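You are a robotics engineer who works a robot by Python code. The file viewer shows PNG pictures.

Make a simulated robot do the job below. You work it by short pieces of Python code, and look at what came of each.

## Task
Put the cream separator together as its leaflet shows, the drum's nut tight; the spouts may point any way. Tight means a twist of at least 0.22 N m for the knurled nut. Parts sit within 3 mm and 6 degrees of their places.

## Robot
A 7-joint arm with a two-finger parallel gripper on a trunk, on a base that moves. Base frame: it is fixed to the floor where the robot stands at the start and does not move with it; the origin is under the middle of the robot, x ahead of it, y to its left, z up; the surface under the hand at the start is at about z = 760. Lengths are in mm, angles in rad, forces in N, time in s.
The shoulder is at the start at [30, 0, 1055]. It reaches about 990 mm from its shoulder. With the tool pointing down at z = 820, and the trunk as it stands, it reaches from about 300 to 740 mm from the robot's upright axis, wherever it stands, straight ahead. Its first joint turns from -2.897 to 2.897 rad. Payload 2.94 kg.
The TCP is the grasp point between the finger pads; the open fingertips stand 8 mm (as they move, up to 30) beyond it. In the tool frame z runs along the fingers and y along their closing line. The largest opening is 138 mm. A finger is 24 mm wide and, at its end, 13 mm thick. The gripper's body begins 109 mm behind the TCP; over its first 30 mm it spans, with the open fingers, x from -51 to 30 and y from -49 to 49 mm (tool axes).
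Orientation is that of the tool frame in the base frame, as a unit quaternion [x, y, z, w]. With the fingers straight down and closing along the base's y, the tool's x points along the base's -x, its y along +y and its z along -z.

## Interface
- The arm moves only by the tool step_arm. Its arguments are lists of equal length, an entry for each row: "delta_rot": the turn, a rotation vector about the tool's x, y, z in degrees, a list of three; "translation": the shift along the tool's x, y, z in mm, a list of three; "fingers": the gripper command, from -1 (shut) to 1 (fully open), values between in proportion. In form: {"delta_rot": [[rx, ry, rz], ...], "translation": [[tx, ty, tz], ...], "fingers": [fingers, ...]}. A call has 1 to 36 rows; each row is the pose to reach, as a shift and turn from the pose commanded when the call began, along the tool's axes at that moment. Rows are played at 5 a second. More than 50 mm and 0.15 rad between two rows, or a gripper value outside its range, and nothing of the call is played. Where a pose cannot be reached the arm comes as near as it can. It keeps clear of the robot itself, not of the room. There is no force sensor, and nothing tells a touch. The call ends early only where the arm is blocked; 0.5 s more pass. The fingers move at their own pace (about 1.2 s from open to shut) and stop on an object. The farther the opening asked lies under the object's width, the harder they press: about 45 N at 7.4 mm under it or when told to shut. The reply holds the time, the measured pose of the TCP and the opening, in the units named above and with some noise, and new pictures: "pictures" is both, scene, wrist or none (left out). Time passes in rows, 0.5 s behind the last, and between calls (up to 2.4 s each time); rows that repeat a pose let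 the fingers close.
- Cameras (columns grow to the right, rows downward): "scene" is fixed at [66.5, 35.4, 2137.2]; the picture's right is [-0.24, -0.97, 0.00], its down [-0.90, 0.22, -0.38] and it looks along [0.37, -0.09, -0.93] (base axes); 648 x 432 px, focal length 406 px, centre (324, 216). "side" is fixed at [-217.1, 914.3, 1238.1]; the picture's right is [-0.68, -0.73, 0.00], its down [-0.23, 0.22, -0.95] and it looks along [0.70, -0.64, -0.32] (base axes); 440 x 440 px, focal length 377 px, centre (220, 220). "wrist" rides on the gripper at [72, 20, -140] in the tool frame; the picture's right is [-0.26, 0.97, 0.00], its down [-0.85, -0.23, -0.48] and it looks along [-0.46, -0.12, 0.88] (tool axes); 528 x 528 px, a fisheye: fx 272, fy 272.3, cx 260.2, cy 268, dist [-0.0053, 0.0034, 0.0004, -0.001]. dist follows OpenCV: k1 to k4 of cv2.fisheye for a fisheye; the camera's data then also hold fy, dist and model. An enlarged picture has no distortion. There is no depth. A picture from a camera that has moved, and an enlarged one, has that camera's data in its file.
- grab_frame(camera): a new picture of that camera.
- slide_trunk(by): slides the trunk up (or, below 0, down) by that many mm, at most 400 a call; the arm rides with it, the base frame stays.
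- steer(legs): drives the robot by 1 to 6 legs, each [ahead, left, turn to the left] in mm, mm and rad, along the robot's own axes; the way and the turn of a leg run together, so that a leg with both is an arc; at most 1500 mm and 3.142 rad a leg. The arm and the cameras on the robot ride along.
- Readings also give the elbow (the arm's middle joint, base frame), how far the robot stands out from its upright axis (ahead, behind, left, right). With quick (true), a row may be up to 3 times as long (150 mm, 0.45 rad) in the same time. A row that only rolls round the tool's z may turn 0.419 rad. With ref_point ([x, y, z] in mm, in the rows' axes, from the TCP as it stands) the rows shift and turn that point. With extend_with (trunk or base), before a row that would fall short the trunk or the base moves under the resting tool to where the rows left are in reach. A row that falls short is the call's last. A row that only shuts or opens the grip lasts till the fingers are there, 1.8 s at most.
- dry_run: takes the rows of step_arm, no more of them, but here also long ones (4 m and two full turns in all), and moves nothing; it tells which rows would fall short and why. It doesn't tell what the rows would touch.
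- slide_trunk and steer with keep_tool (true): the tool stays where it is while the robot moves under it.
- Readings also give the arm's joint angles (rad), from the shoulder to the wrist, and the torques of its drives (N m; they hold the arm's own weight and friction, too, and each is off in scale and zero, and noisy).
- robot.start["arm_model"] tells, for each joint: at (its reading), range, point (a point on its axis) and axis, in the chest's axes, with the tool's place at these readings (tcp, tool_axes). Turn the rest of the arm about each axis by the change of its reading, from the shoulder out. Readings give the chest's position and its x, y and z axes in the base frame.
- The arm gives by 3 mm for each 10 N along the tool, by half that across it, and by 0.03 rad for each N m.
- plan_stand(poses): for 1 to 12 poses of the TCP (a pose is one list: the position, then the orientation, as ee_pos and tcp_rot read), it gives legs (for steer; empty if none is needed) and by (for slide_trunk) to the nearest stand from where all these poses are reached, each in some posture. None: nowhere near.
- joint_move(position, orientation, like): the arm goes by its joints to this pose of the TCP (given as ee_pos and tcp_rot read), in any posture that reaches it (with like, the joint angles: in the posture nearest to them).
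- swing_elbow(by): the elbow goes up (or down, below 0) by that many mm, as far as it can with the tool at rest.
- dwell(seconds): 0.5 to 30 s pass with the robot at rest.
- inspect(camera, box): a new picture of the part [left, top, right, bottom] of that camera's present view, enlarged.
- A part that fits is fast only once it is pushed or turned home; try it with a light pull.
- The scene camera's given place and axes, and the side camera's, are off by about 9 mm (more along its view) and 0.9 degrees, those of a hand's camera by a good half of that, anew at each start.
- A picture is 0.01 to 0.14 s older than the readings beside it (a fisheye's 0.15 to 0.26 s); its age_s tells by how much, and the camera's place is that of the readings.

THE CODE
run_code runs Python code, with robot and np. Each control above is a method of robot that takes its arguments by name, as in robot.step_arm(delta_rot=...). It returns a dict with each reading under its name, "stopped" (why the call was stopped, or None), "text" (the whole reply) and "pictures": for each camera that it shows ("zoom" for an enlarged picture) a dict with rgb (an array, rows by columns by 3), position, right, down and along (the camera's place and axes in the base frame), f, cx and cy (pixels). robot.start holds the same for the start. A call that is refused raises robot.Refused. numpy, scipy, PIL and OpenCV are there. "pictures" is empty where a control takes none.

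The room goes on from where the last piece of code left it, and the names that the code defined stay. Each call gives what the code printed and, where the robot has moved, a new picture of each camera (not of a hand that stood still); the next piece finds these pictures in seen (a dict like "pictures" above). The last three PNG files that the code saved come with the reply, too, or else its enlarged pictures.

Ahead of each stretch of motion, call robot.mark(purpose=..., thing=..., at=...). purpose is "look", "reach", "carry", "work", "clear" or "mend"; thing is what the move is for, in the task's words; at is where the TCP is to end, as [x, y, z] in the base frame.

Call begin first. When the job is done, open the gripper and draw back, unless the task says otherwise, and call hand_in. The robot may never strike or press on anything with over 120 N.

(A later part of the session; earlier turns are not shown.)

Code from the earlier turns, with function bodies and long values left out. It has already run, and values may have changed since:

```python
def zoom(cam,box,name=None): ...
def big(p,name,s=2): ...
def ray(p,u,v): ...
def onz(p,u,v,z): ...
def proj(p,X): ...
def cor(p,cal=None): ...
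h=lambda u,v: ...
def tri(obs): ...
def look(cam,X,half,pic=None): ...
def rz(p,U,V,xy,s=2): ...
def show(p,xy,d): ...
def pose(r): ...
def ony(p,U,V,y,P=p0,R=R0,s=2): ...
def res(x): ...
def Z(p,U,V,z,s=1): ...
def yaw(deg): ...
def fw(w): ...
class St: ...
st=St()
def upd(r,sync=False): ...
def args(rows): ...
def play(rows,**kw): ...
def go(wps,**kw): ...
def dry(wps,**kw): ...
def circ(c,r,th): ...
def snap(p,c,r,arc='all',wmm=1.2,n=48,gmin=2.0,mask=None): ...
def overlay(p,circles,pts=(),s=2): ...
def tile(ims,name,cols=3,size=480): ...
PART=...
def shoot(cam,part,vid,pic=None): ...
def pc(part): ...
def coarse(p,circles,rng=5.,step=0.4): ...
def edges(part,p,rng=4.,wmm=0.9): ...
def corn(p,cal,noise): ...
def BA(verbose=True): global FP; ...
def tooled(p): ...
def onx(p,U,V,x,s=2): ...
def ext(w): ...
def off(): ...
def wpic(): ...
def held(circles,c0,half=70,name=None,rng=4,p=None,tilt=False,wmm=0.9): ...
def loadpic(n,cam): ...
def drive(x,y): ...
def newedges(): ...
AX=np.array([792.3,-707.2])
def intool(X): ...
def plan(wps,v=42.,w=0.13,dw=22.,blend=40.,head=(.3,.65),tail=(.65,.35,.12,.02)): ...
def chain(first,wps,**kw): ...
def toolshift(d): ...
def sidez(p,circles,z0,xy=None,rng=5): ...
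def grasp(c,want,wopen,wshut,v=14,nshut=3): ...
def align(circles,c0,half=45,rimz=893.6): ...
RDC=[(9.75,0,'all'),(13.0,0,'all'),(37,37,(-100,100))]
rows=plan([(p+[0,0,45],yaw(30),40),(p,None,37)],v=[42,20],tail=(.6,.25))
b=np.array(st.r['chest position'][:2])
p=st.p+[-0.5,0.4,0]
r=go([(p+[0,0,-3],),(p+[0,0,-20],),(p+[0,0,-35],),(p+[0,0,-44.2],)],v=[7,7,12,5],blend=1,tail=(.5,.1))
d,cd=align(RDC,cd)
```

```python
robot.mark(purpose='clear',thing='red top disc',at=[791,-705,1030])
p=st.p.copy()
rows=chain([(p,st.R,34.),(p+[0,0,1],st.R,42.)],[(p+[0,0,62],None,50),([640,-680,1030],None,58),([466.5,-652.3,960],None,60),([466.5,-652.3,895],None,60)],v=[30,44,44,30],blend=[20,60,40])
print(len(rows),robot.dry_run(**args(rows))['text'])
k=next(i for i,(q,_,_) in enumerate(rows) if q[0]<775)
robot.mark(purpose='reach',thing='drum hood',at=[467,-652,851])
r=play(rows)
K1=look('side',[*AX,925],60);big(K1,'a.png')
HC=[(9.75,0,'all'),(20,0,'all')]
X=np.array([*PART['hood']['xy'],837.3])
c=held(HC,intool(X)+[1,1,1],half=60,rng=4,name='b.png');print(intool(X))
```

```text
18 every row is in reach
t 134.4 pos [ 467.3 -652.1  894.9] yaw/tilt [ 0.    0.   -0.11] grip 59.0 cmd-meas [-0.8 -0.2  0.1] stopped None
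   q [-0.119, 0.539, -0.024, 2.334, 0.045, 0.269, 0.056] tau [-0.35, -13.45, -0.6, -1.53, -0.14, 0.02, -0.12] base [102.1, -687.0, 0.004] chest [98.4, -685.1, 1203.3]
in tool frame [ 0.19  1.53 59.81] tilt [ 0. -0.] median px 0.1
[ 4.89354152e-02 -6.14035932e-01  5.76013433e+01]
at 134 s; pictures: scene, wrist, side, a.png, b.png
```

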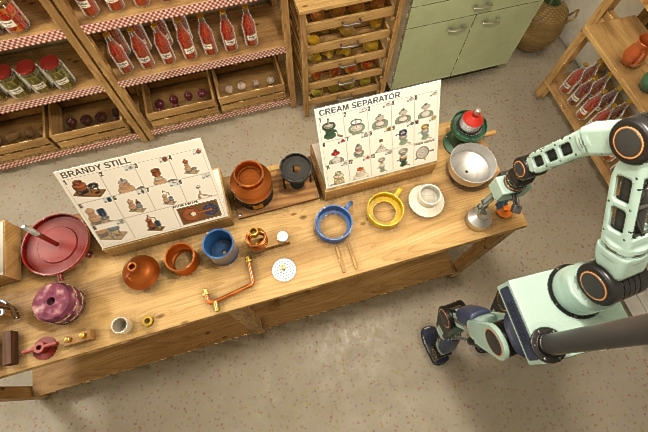

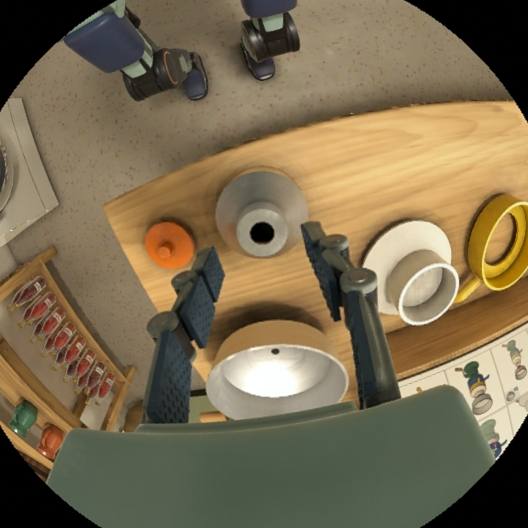

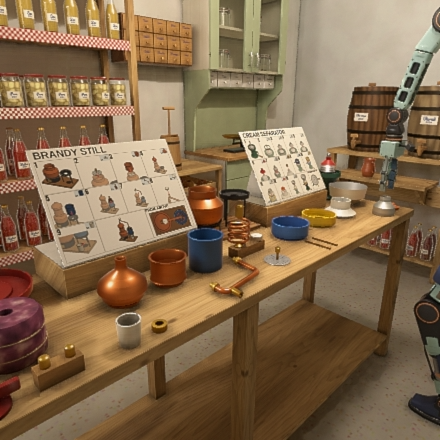

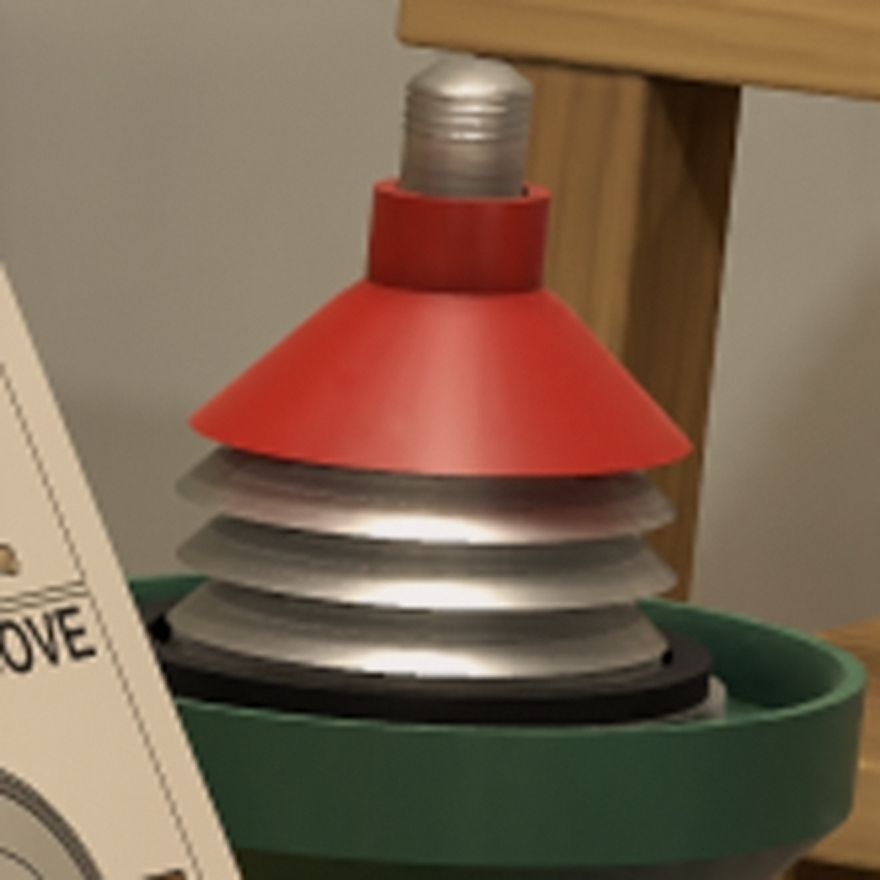

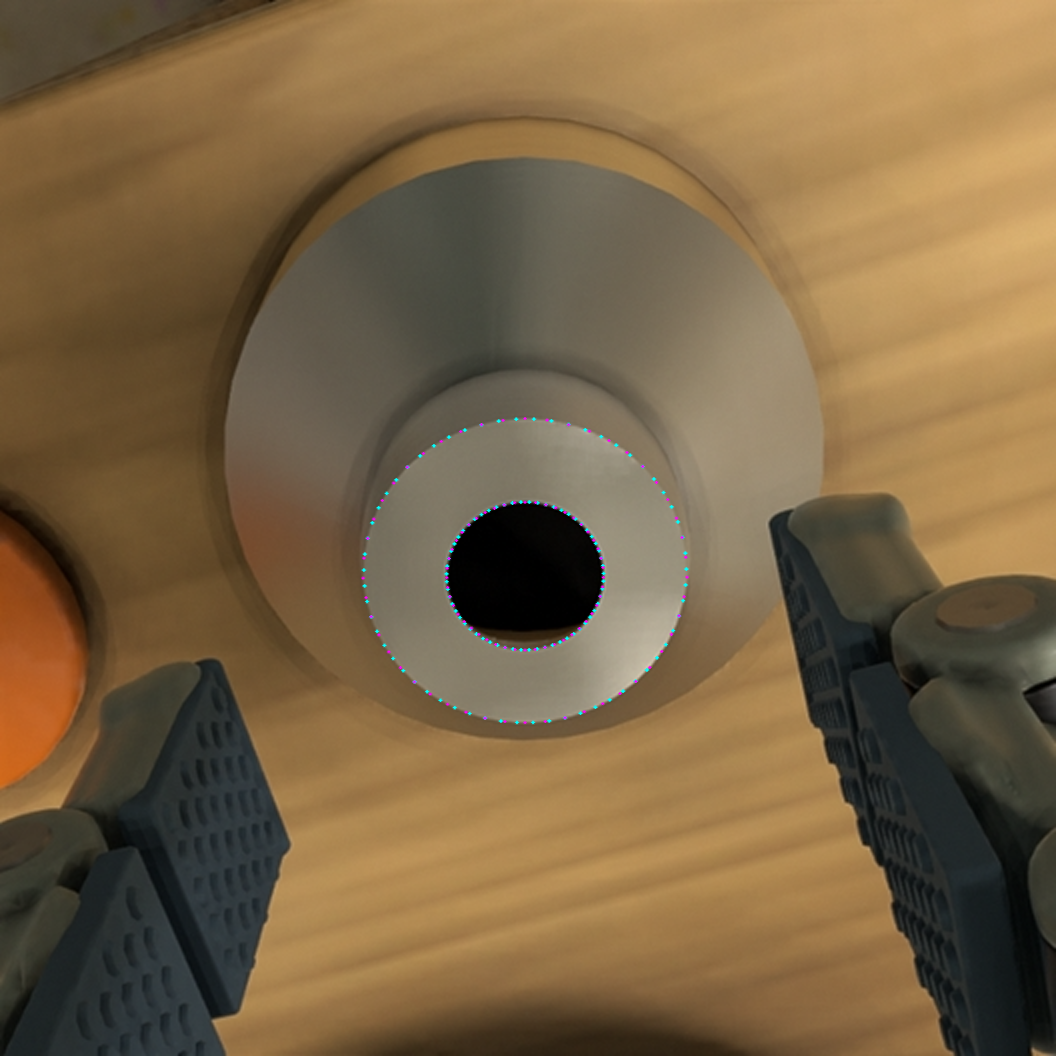

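```python
r=grasp(c,[0,0.4,13.5],52,36,v=18)
HC=[(9.75,0,'all'),(20,0,(-60,60)),(20,0,(120,240)),(43.5,42.3,(-70,70))]
cd=held(HC,[0,0.4,13.5],half=55,name='a.png',tilt=True)
```

```text
t 137.1 pos [ 466.3 -651.2  848.1] yaw/tilt [ 0.    0.   -0.11] grip 42.0 cmd-meas [0.  0.  0.6] stopped None
   q [-0.112, 0.684, -0.014, 2.307, 0.051, 0.15, 0.054] tau [0.09, -14.96, -0.13, -0.84, -0.11, 0.14, -0.15] base [102.1, -687.0, 0.004] chest [98.3, -685.1, 1203.3]
in tool frame [-0.1   0.38 11.2 ] tilt [0. 0.] median px 0.1
at 137 s; pictures: scene, wrist, side, a.png
```

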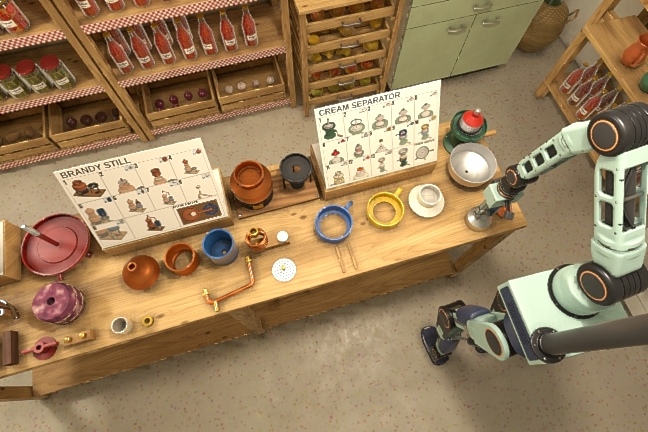

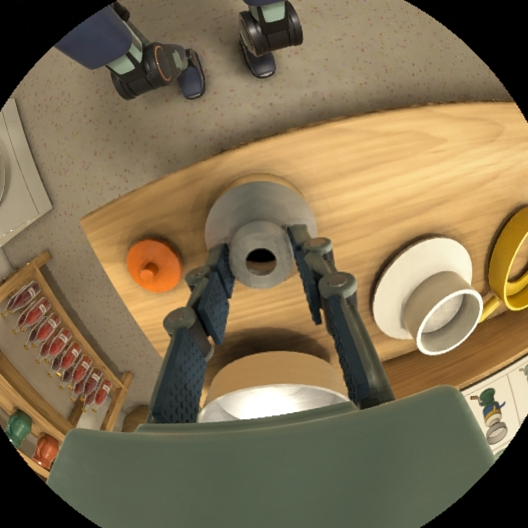

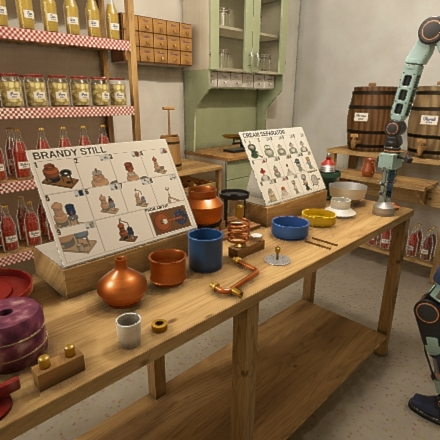

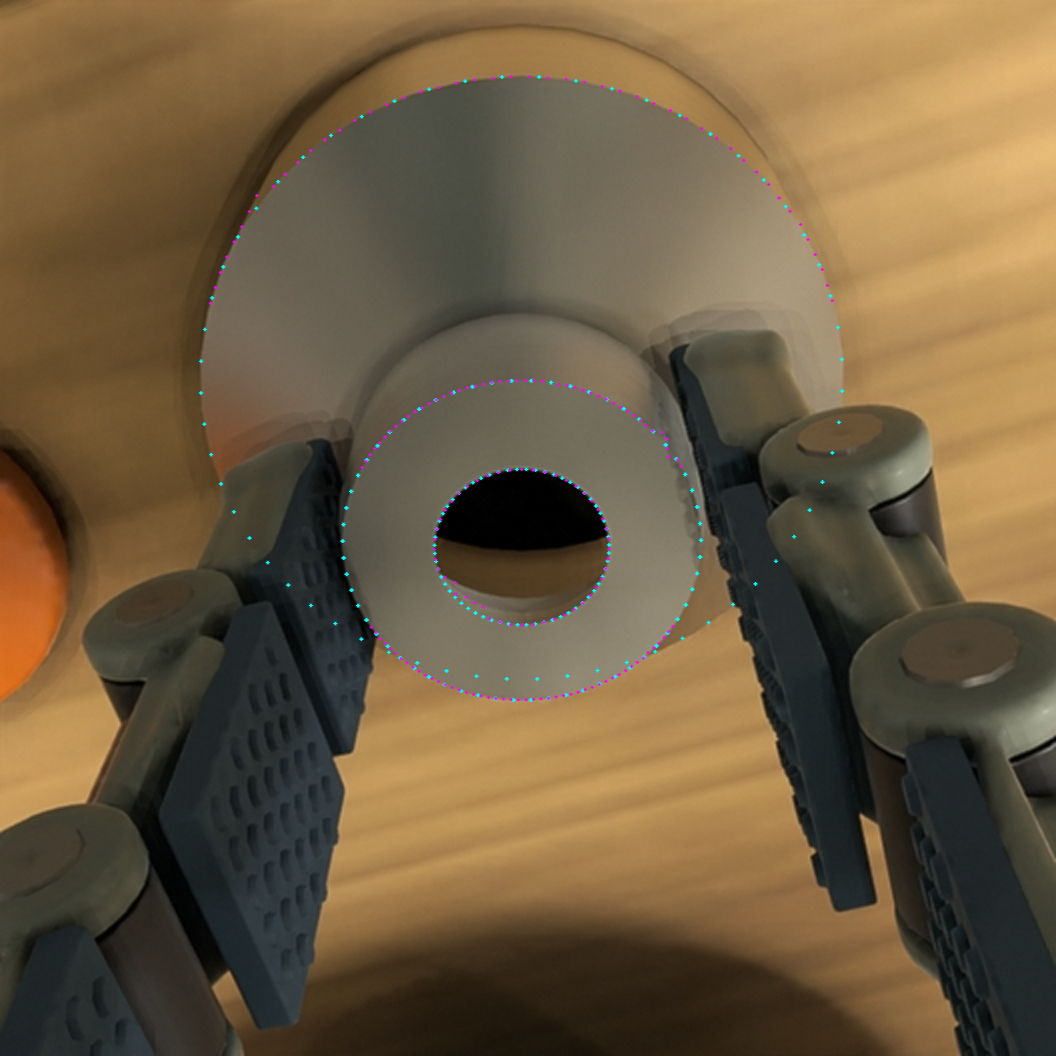

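```python
robot.mark(purpose='carry',thing='drum hood',at=[791,-705,982])
H=np.array([790.4,-705.2])
wps=[(st.p+[0,0,40],),([475,-655,1000],),([660,-690,1090],),([*H,1098],),([*H,1030],)]
dry(wps,v=[22,40,42,34,22],blend=[20,50,50,16])
r=go(wps,v=[22,40,42,34,22],blend=[20,50,50,16])
d,cd=align(HC,cd,half=55)
```

```text
20 rows
every row is in reach
t 141.4 pos [ 789.9 -706.3 1029.8] yaw/tilt [ 0.    0.11 -0.  ] grip 42.0 cmd-meas [0.5 1.1 0.2] stopped None
   q [0.009, 0.983, -0.052, 0.895, 0.045, 1.265, -0.051] tau [-0.43, -24.96, -0.86, -7.43, -0.14, 0.24, -0.17] base [102.1, -687.0, 0.004] chest [98.5, -685.1, 1203.3]
in tool frame [ 0.    0.4  11.13] tilt [ 0.  -0.1] median px 0.09
in tool frame [ -1.25   0.59 136.93] tilt [-0. -0.] median px 0.28
to axis [1.  0.2] part z 1019.4
at 141 s; pictures: scene, wrist, side, a.png, b.png
```

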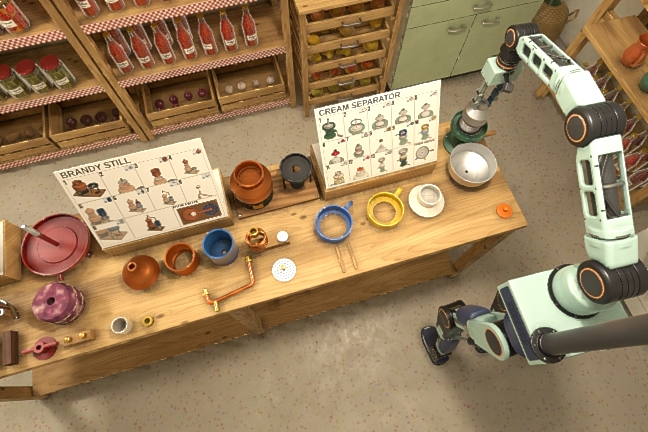

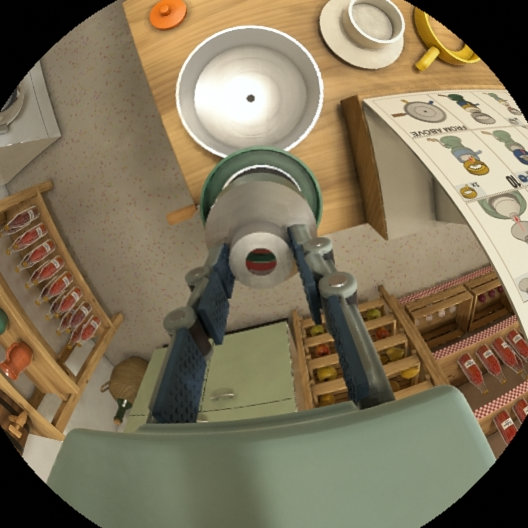

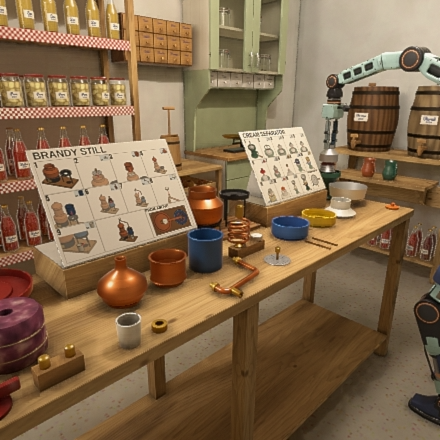

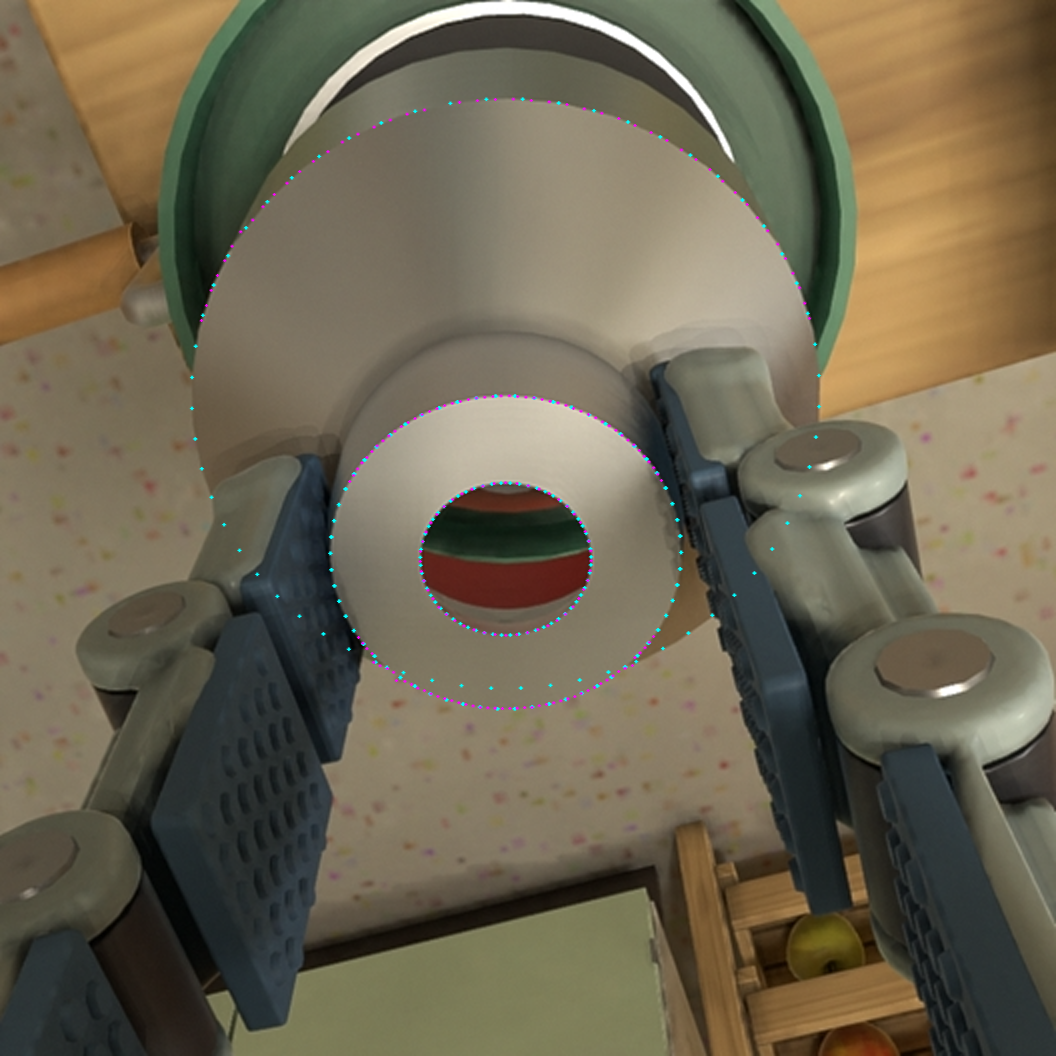

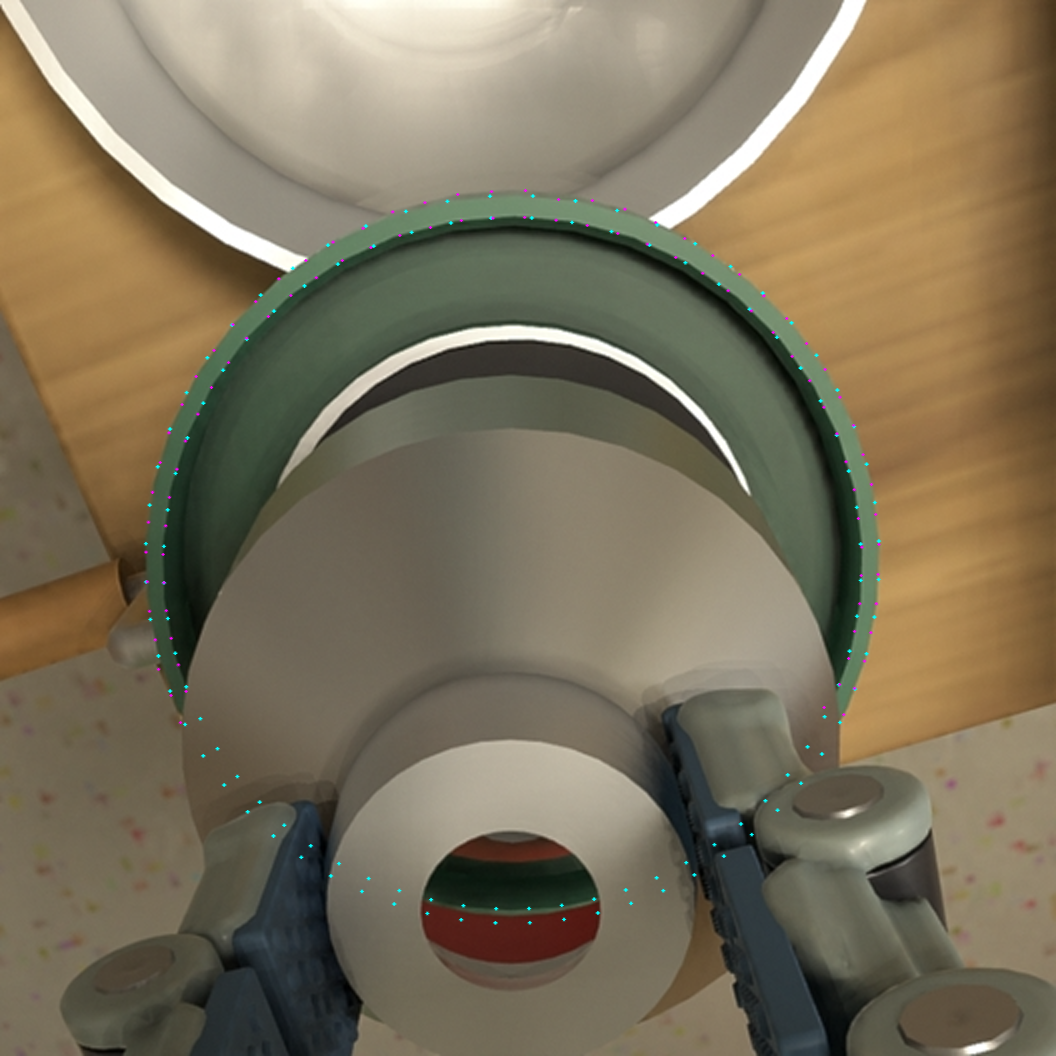

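```python
p=st.p+[0.7,0.2,0]
r=go([(p+[0,0,-4],),(p+[0,0,-28],),(p+[0,0,-49.3],)],v=[8,9,5],blend=1,tail=(.5,.1))
d,cd=align(HC,cd,half=55)
K1=look('side',[*AX,935],65);big(K1,'c.png')
```

```text
t 143.6 pos [ 791.5 -704.9  980.6] yaw/tilt [ 0.    0.11 -0.  ] grip 42.0 cmd-meas [-0.4 -0.1  0.1] stopped None
   q [0.009, 1.038, -0.051, 0.932, 0.045, 1.175, -0.051] tau [-0.32, -25.28, -0.88, -6.59, -0.15, 0.07, -0.04] base [102.1, -687.0, 0.004] chest [98.3, -685.1, 1203.3]
in tool frame [1.000e-02 4.500e-01 1.102e+01] tilt [ 0.1 -0.1] median px 0.09
in tool frame [ 0.12  0.82 88.75] tilt [ 0. -0.] median px 0.23
to axis [-0.27  0.37] part z 971.3
at 144 s; pictures: scene, wrist, side, a.png, b.png, c.png
```

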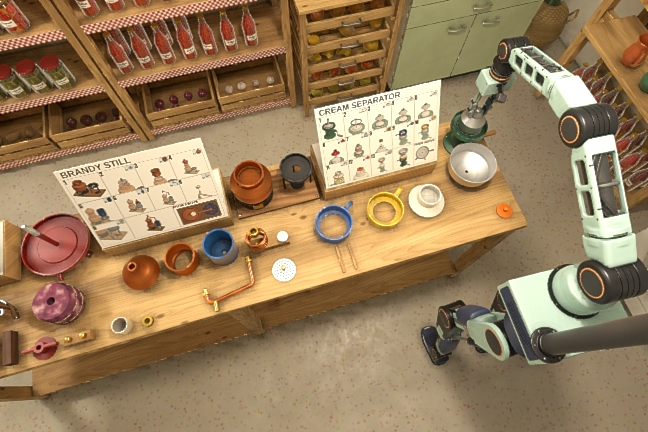

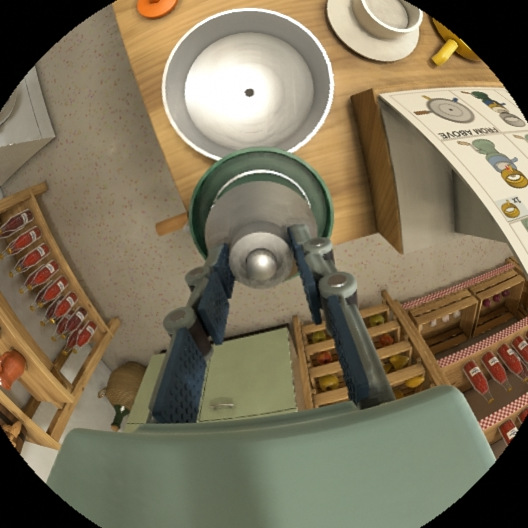

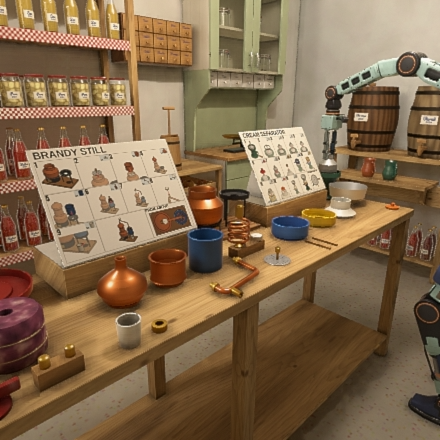

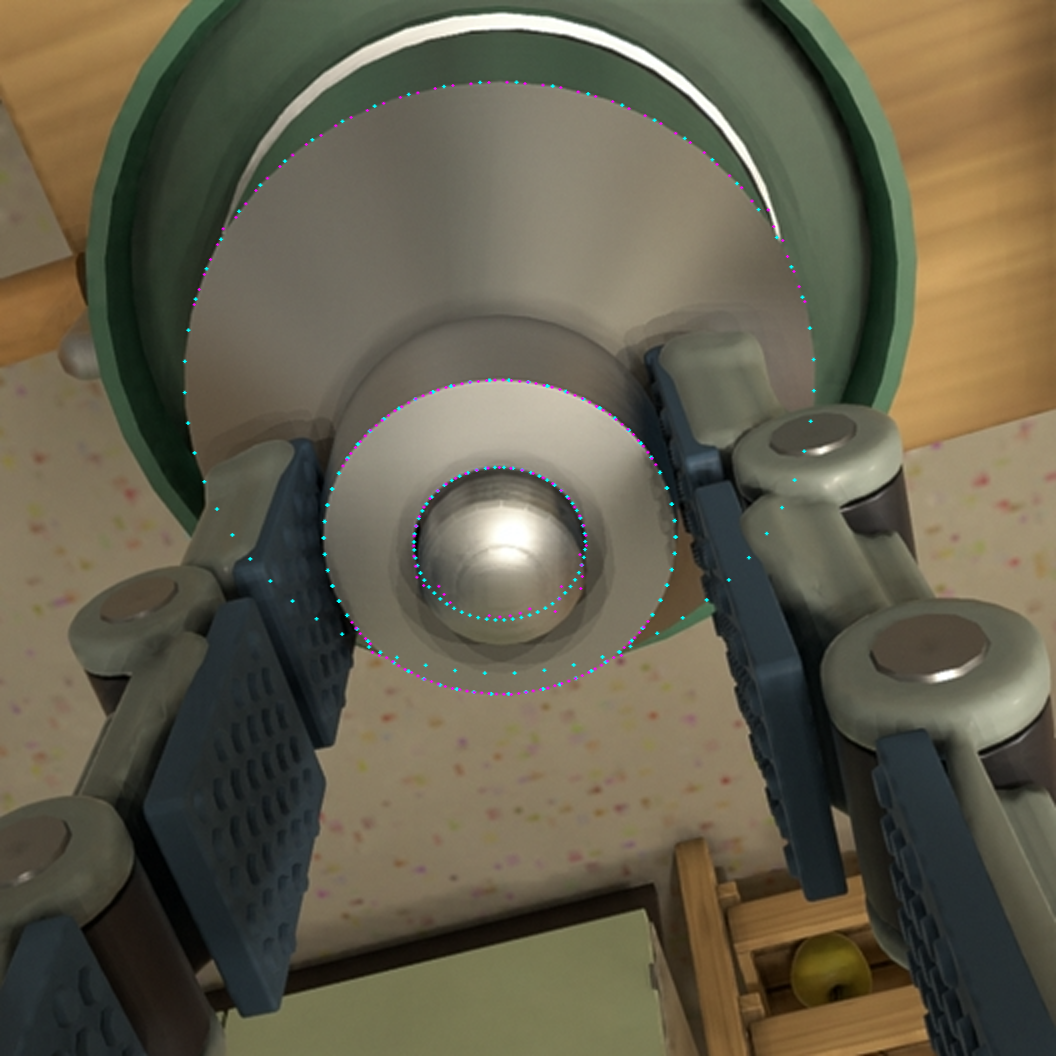

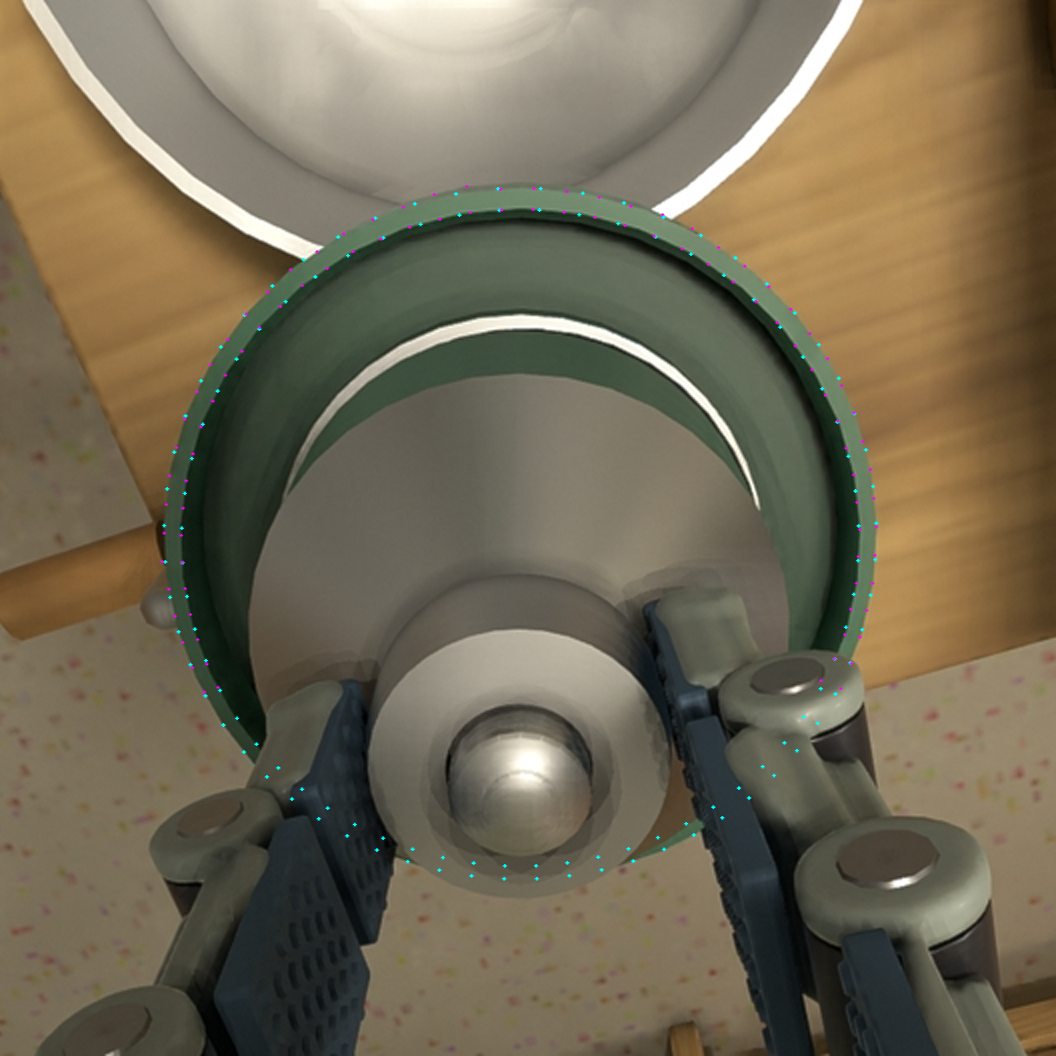

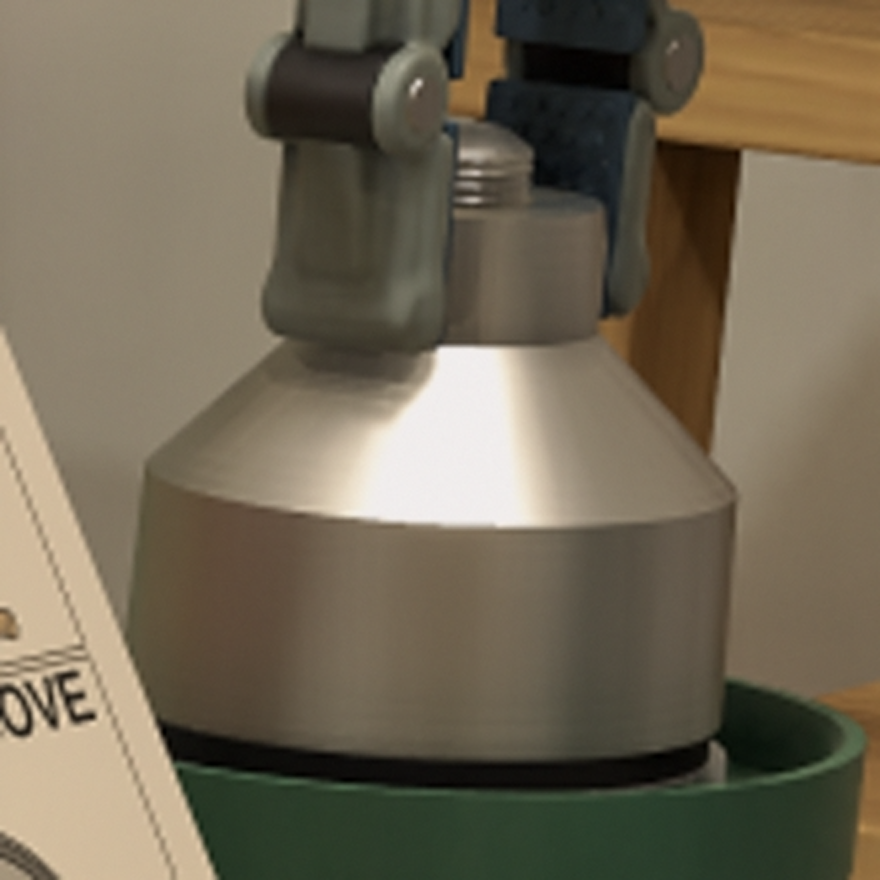

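```python
robot.mark(purpose='clear',thing='drum hood',at=[791,-705,1030])
p=st.p+[0,0,-0.8];b=np.array(st.r['chest position'][:2])
r=play(chain([(p,st.R,36.),(p,st.R,50.),(p+[0,0,1],st.R,54.)],[(p+[0,0,62],None,54),([660,-660,1035],yaw(12)),([b[0]+340,b[1]+510,1000],yaw(80),50)],v=[30,44,44],blend=[20,80],tail=(.65,.3,.1)))
robot.mark(purpose='reach',thing='knurled nut',at=[389,537,792])
b=np.array(st.r['chest position'][:2])+PART['nut']['xy']-pose(st.r)[0][:2];print(b)
r=drive(*b)
K1=look('side',[*AX,935],65);big(K1,'a.png')
NC=[(9.4,0,'all'),(16.7,0,'all')]
X=np.array([*PART['nut']['xy'],775.2])
c=held(NC,intool(X),half=40,rng=5,name='b.png');print(intool(X))
```

```text
t 148.7 pos [ 437.1 -175.8  999.5] yaw/tilt [79.7  0.  -0. ] grip 50.3 cmd-meas [1.2 0.7 0.5] stopped None
   q [-0.836, 0.822, 0.309, 1.339, -0.264, 1.023, -0.202] tau [-0.13, -22.68, 1.49, -5.5, -0.1, 0.04, -0.06] base [102.1, -687.0, 0.004] chest [98.7, -684.3, 1204.5]
[50.73048216 28.62710937]
t 155.1 pos [ 391.5  535.2 1000.3] yaw/tilt [ 7.97e+01 -1.00e-02  1.60e-01] grip 51.0 cmd-meas [0. 0. 0.] stopped None
   q [-0.836, 0.822, 0.309, 1.337, -0.264, 1.023, -0.202] tau [-0.14, -22.28, 1.4, -5.96, -0.1, 0.18, -0.11] base [52.0, 29.1, 0.003] chest [50.8, 27.1, 1204.2]
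in tool frame [ -1.61   3.71 222.29] tilt [0. 0.] median px 0.81
[ -0.83844857   2.61879098 225.10392556]
at 155 s; pictures: scene, wrist, side, a.png, b.png
```

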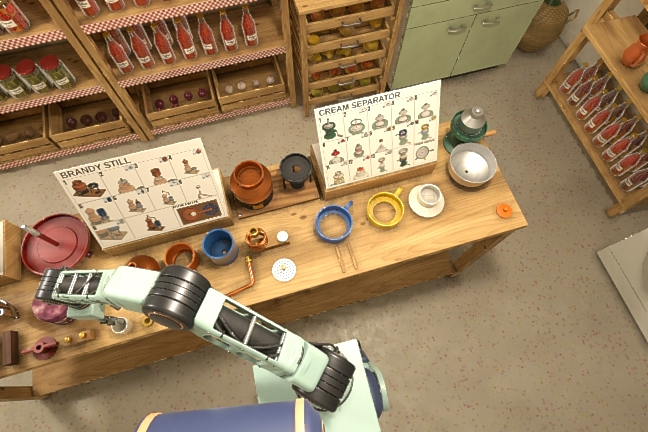

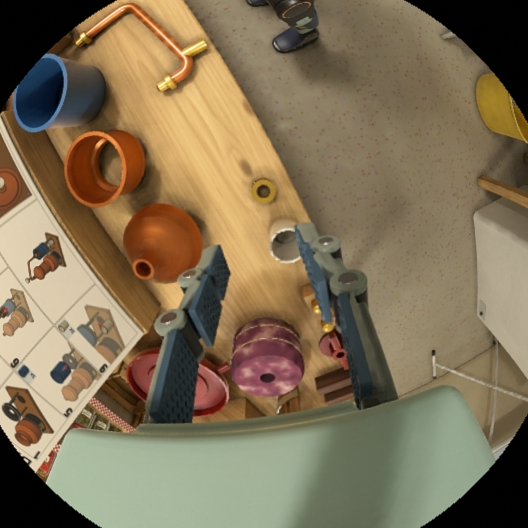

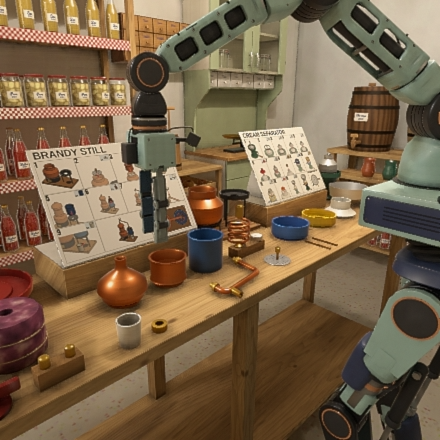

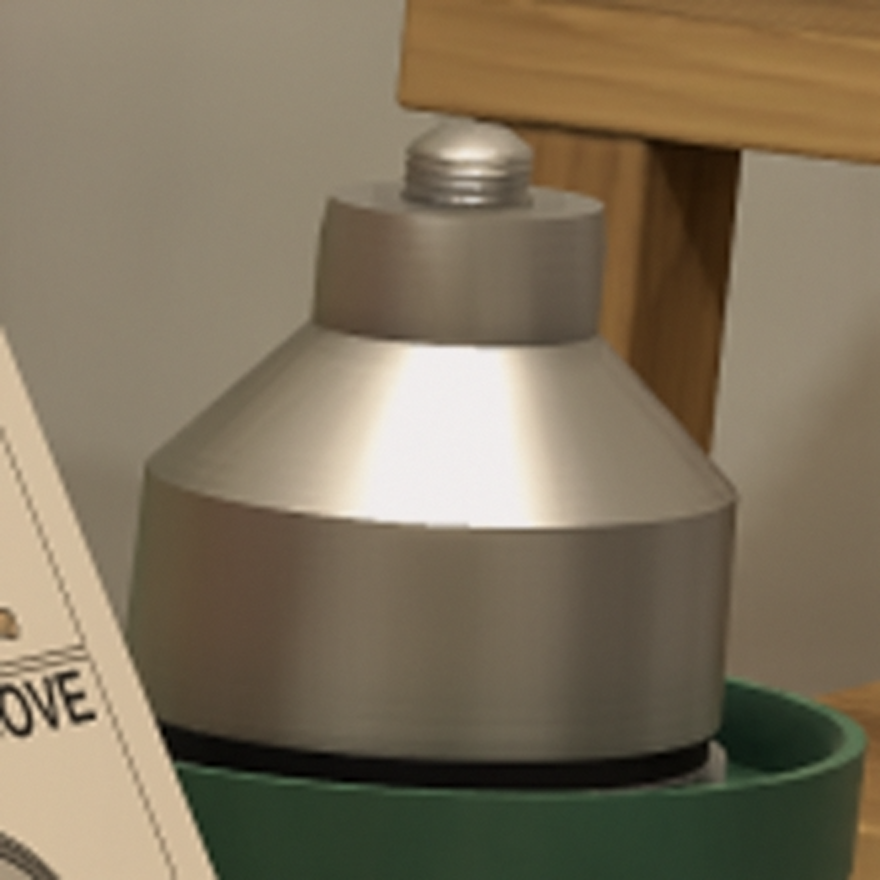

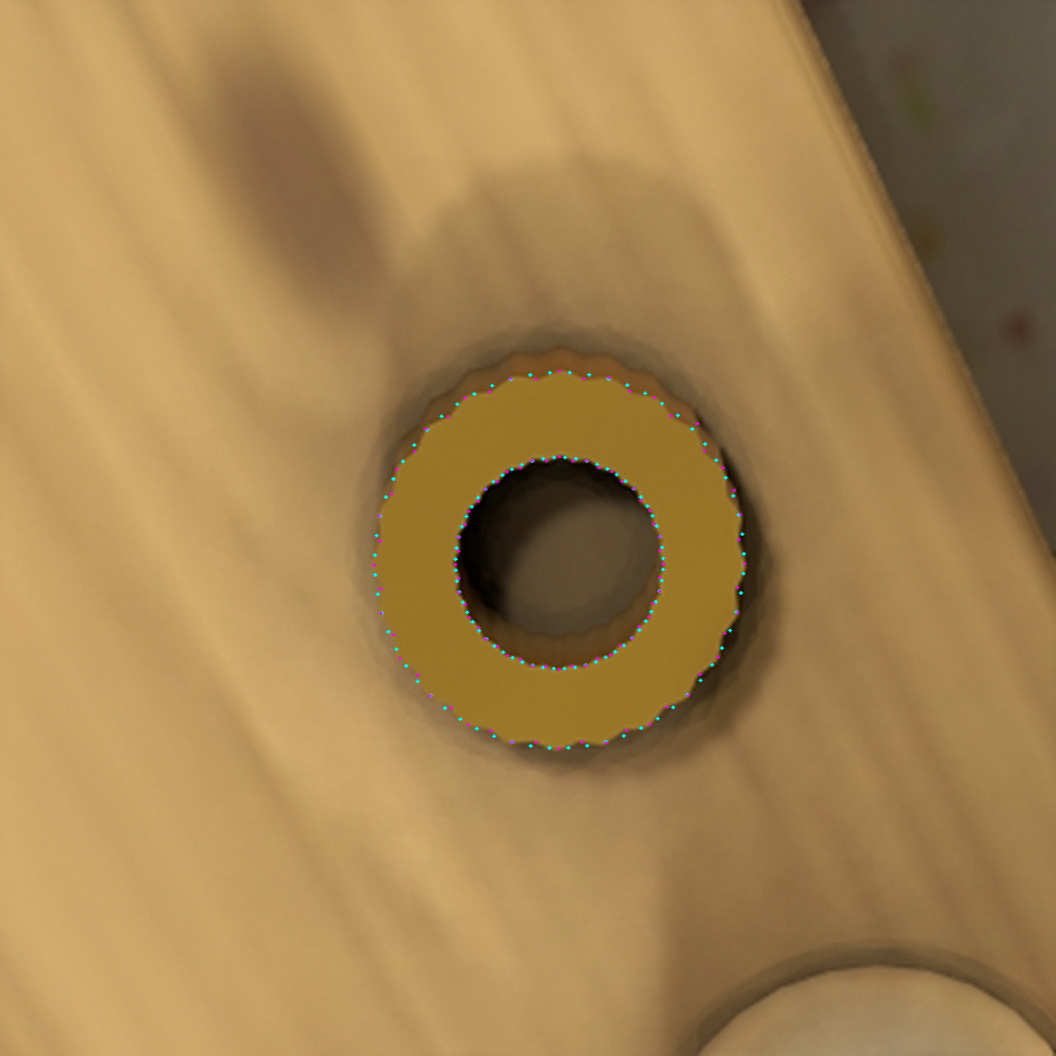

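```python
r=go([([389.0,537.6,870],yaw(80)),([389.0,537.6,820],None,48)],v=[42,26])
NC=[(9.4,0,'all'),(16.6,0,'all'),(16.6,15.1,(-50,50))]
c=held(NC,intool(X)+[0,0,1],half=35,rng=4,name='b.png');print(intool(X))
```

```text
t 157.1 pos [389.  537.4 818.5] yaw/tilt [80.34  0.24  0.1 ] grip 48.6 cmd-meas [0.  0.2 1.5] stopped None
   q [-0.88, 1.138, 0.246, 1.293, -0.326, 0.749, -0.173] tau [-0.25, -24.04, 1.14, -4.33, -0.15, 0.02, -0.06] base [52.0, 28.9, 0.003] chest [51.4, 25.3, 1203.9]
in tool frame [ 0.19  0.45 46.47] tilt [-0. -0.] median px 0.78
[ 0.29270452 -0.36263367 43.29854866]
at 157 s; pictures: scene, wrist, side, b.png
```

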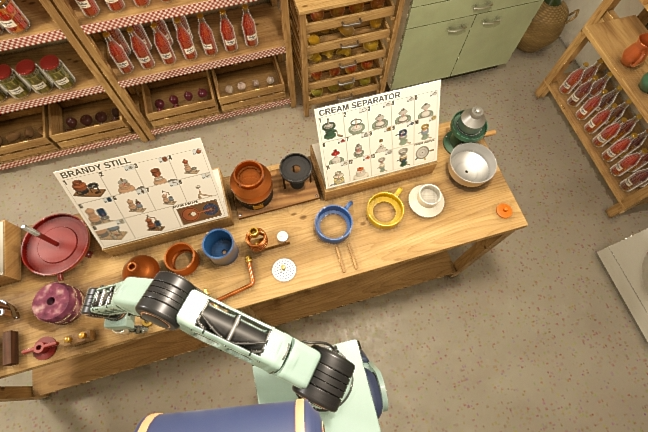

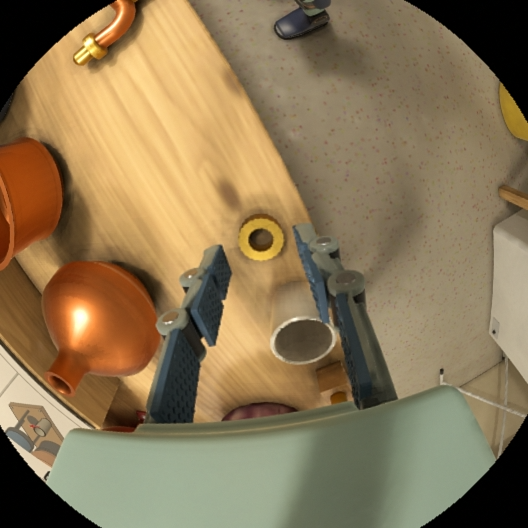

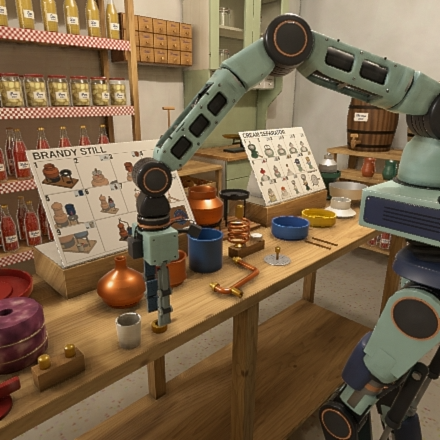

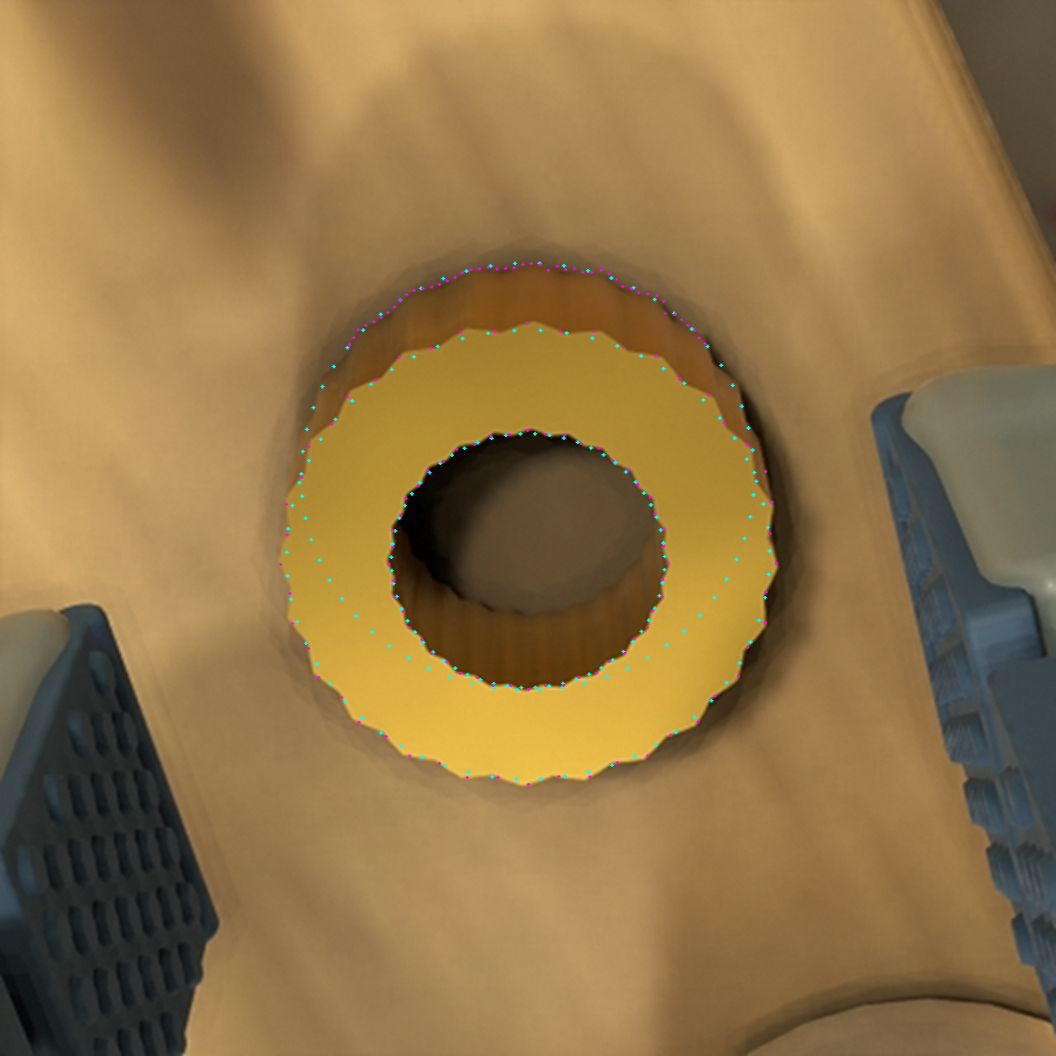

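```python
r=grasp(c,[0,0.4,18.6],44,29.5)
cd=held(NC,[0,0.4,18],half=35,name='a.png')
K1=look('side',[389,537,775],35);big(K1,'b.png')
```

```text
t 159.4 pos [388.4 537.4 792.1] yaw/tilt [80.34 -0.24 -0.1 ] grip 33.5 cmd-meas [0.5 0.  0. ] stopped None
   q [-0.894, 1.192, 0.232, 1.267, -0.335, 0.717, -0.164] tau [-0.16, -23.03, 1.01, -4.41, -0.18, 0.13, -0.13] base [52.0, 28.9, 0.003] chest [51.4, 25.2, 1203.9]
in tool frame [-0.34  0.26 18.33] tilt [-0. -0.] median px 1.0
at 159 s; pictures: scene, wrist, side, a.png, b.png
```

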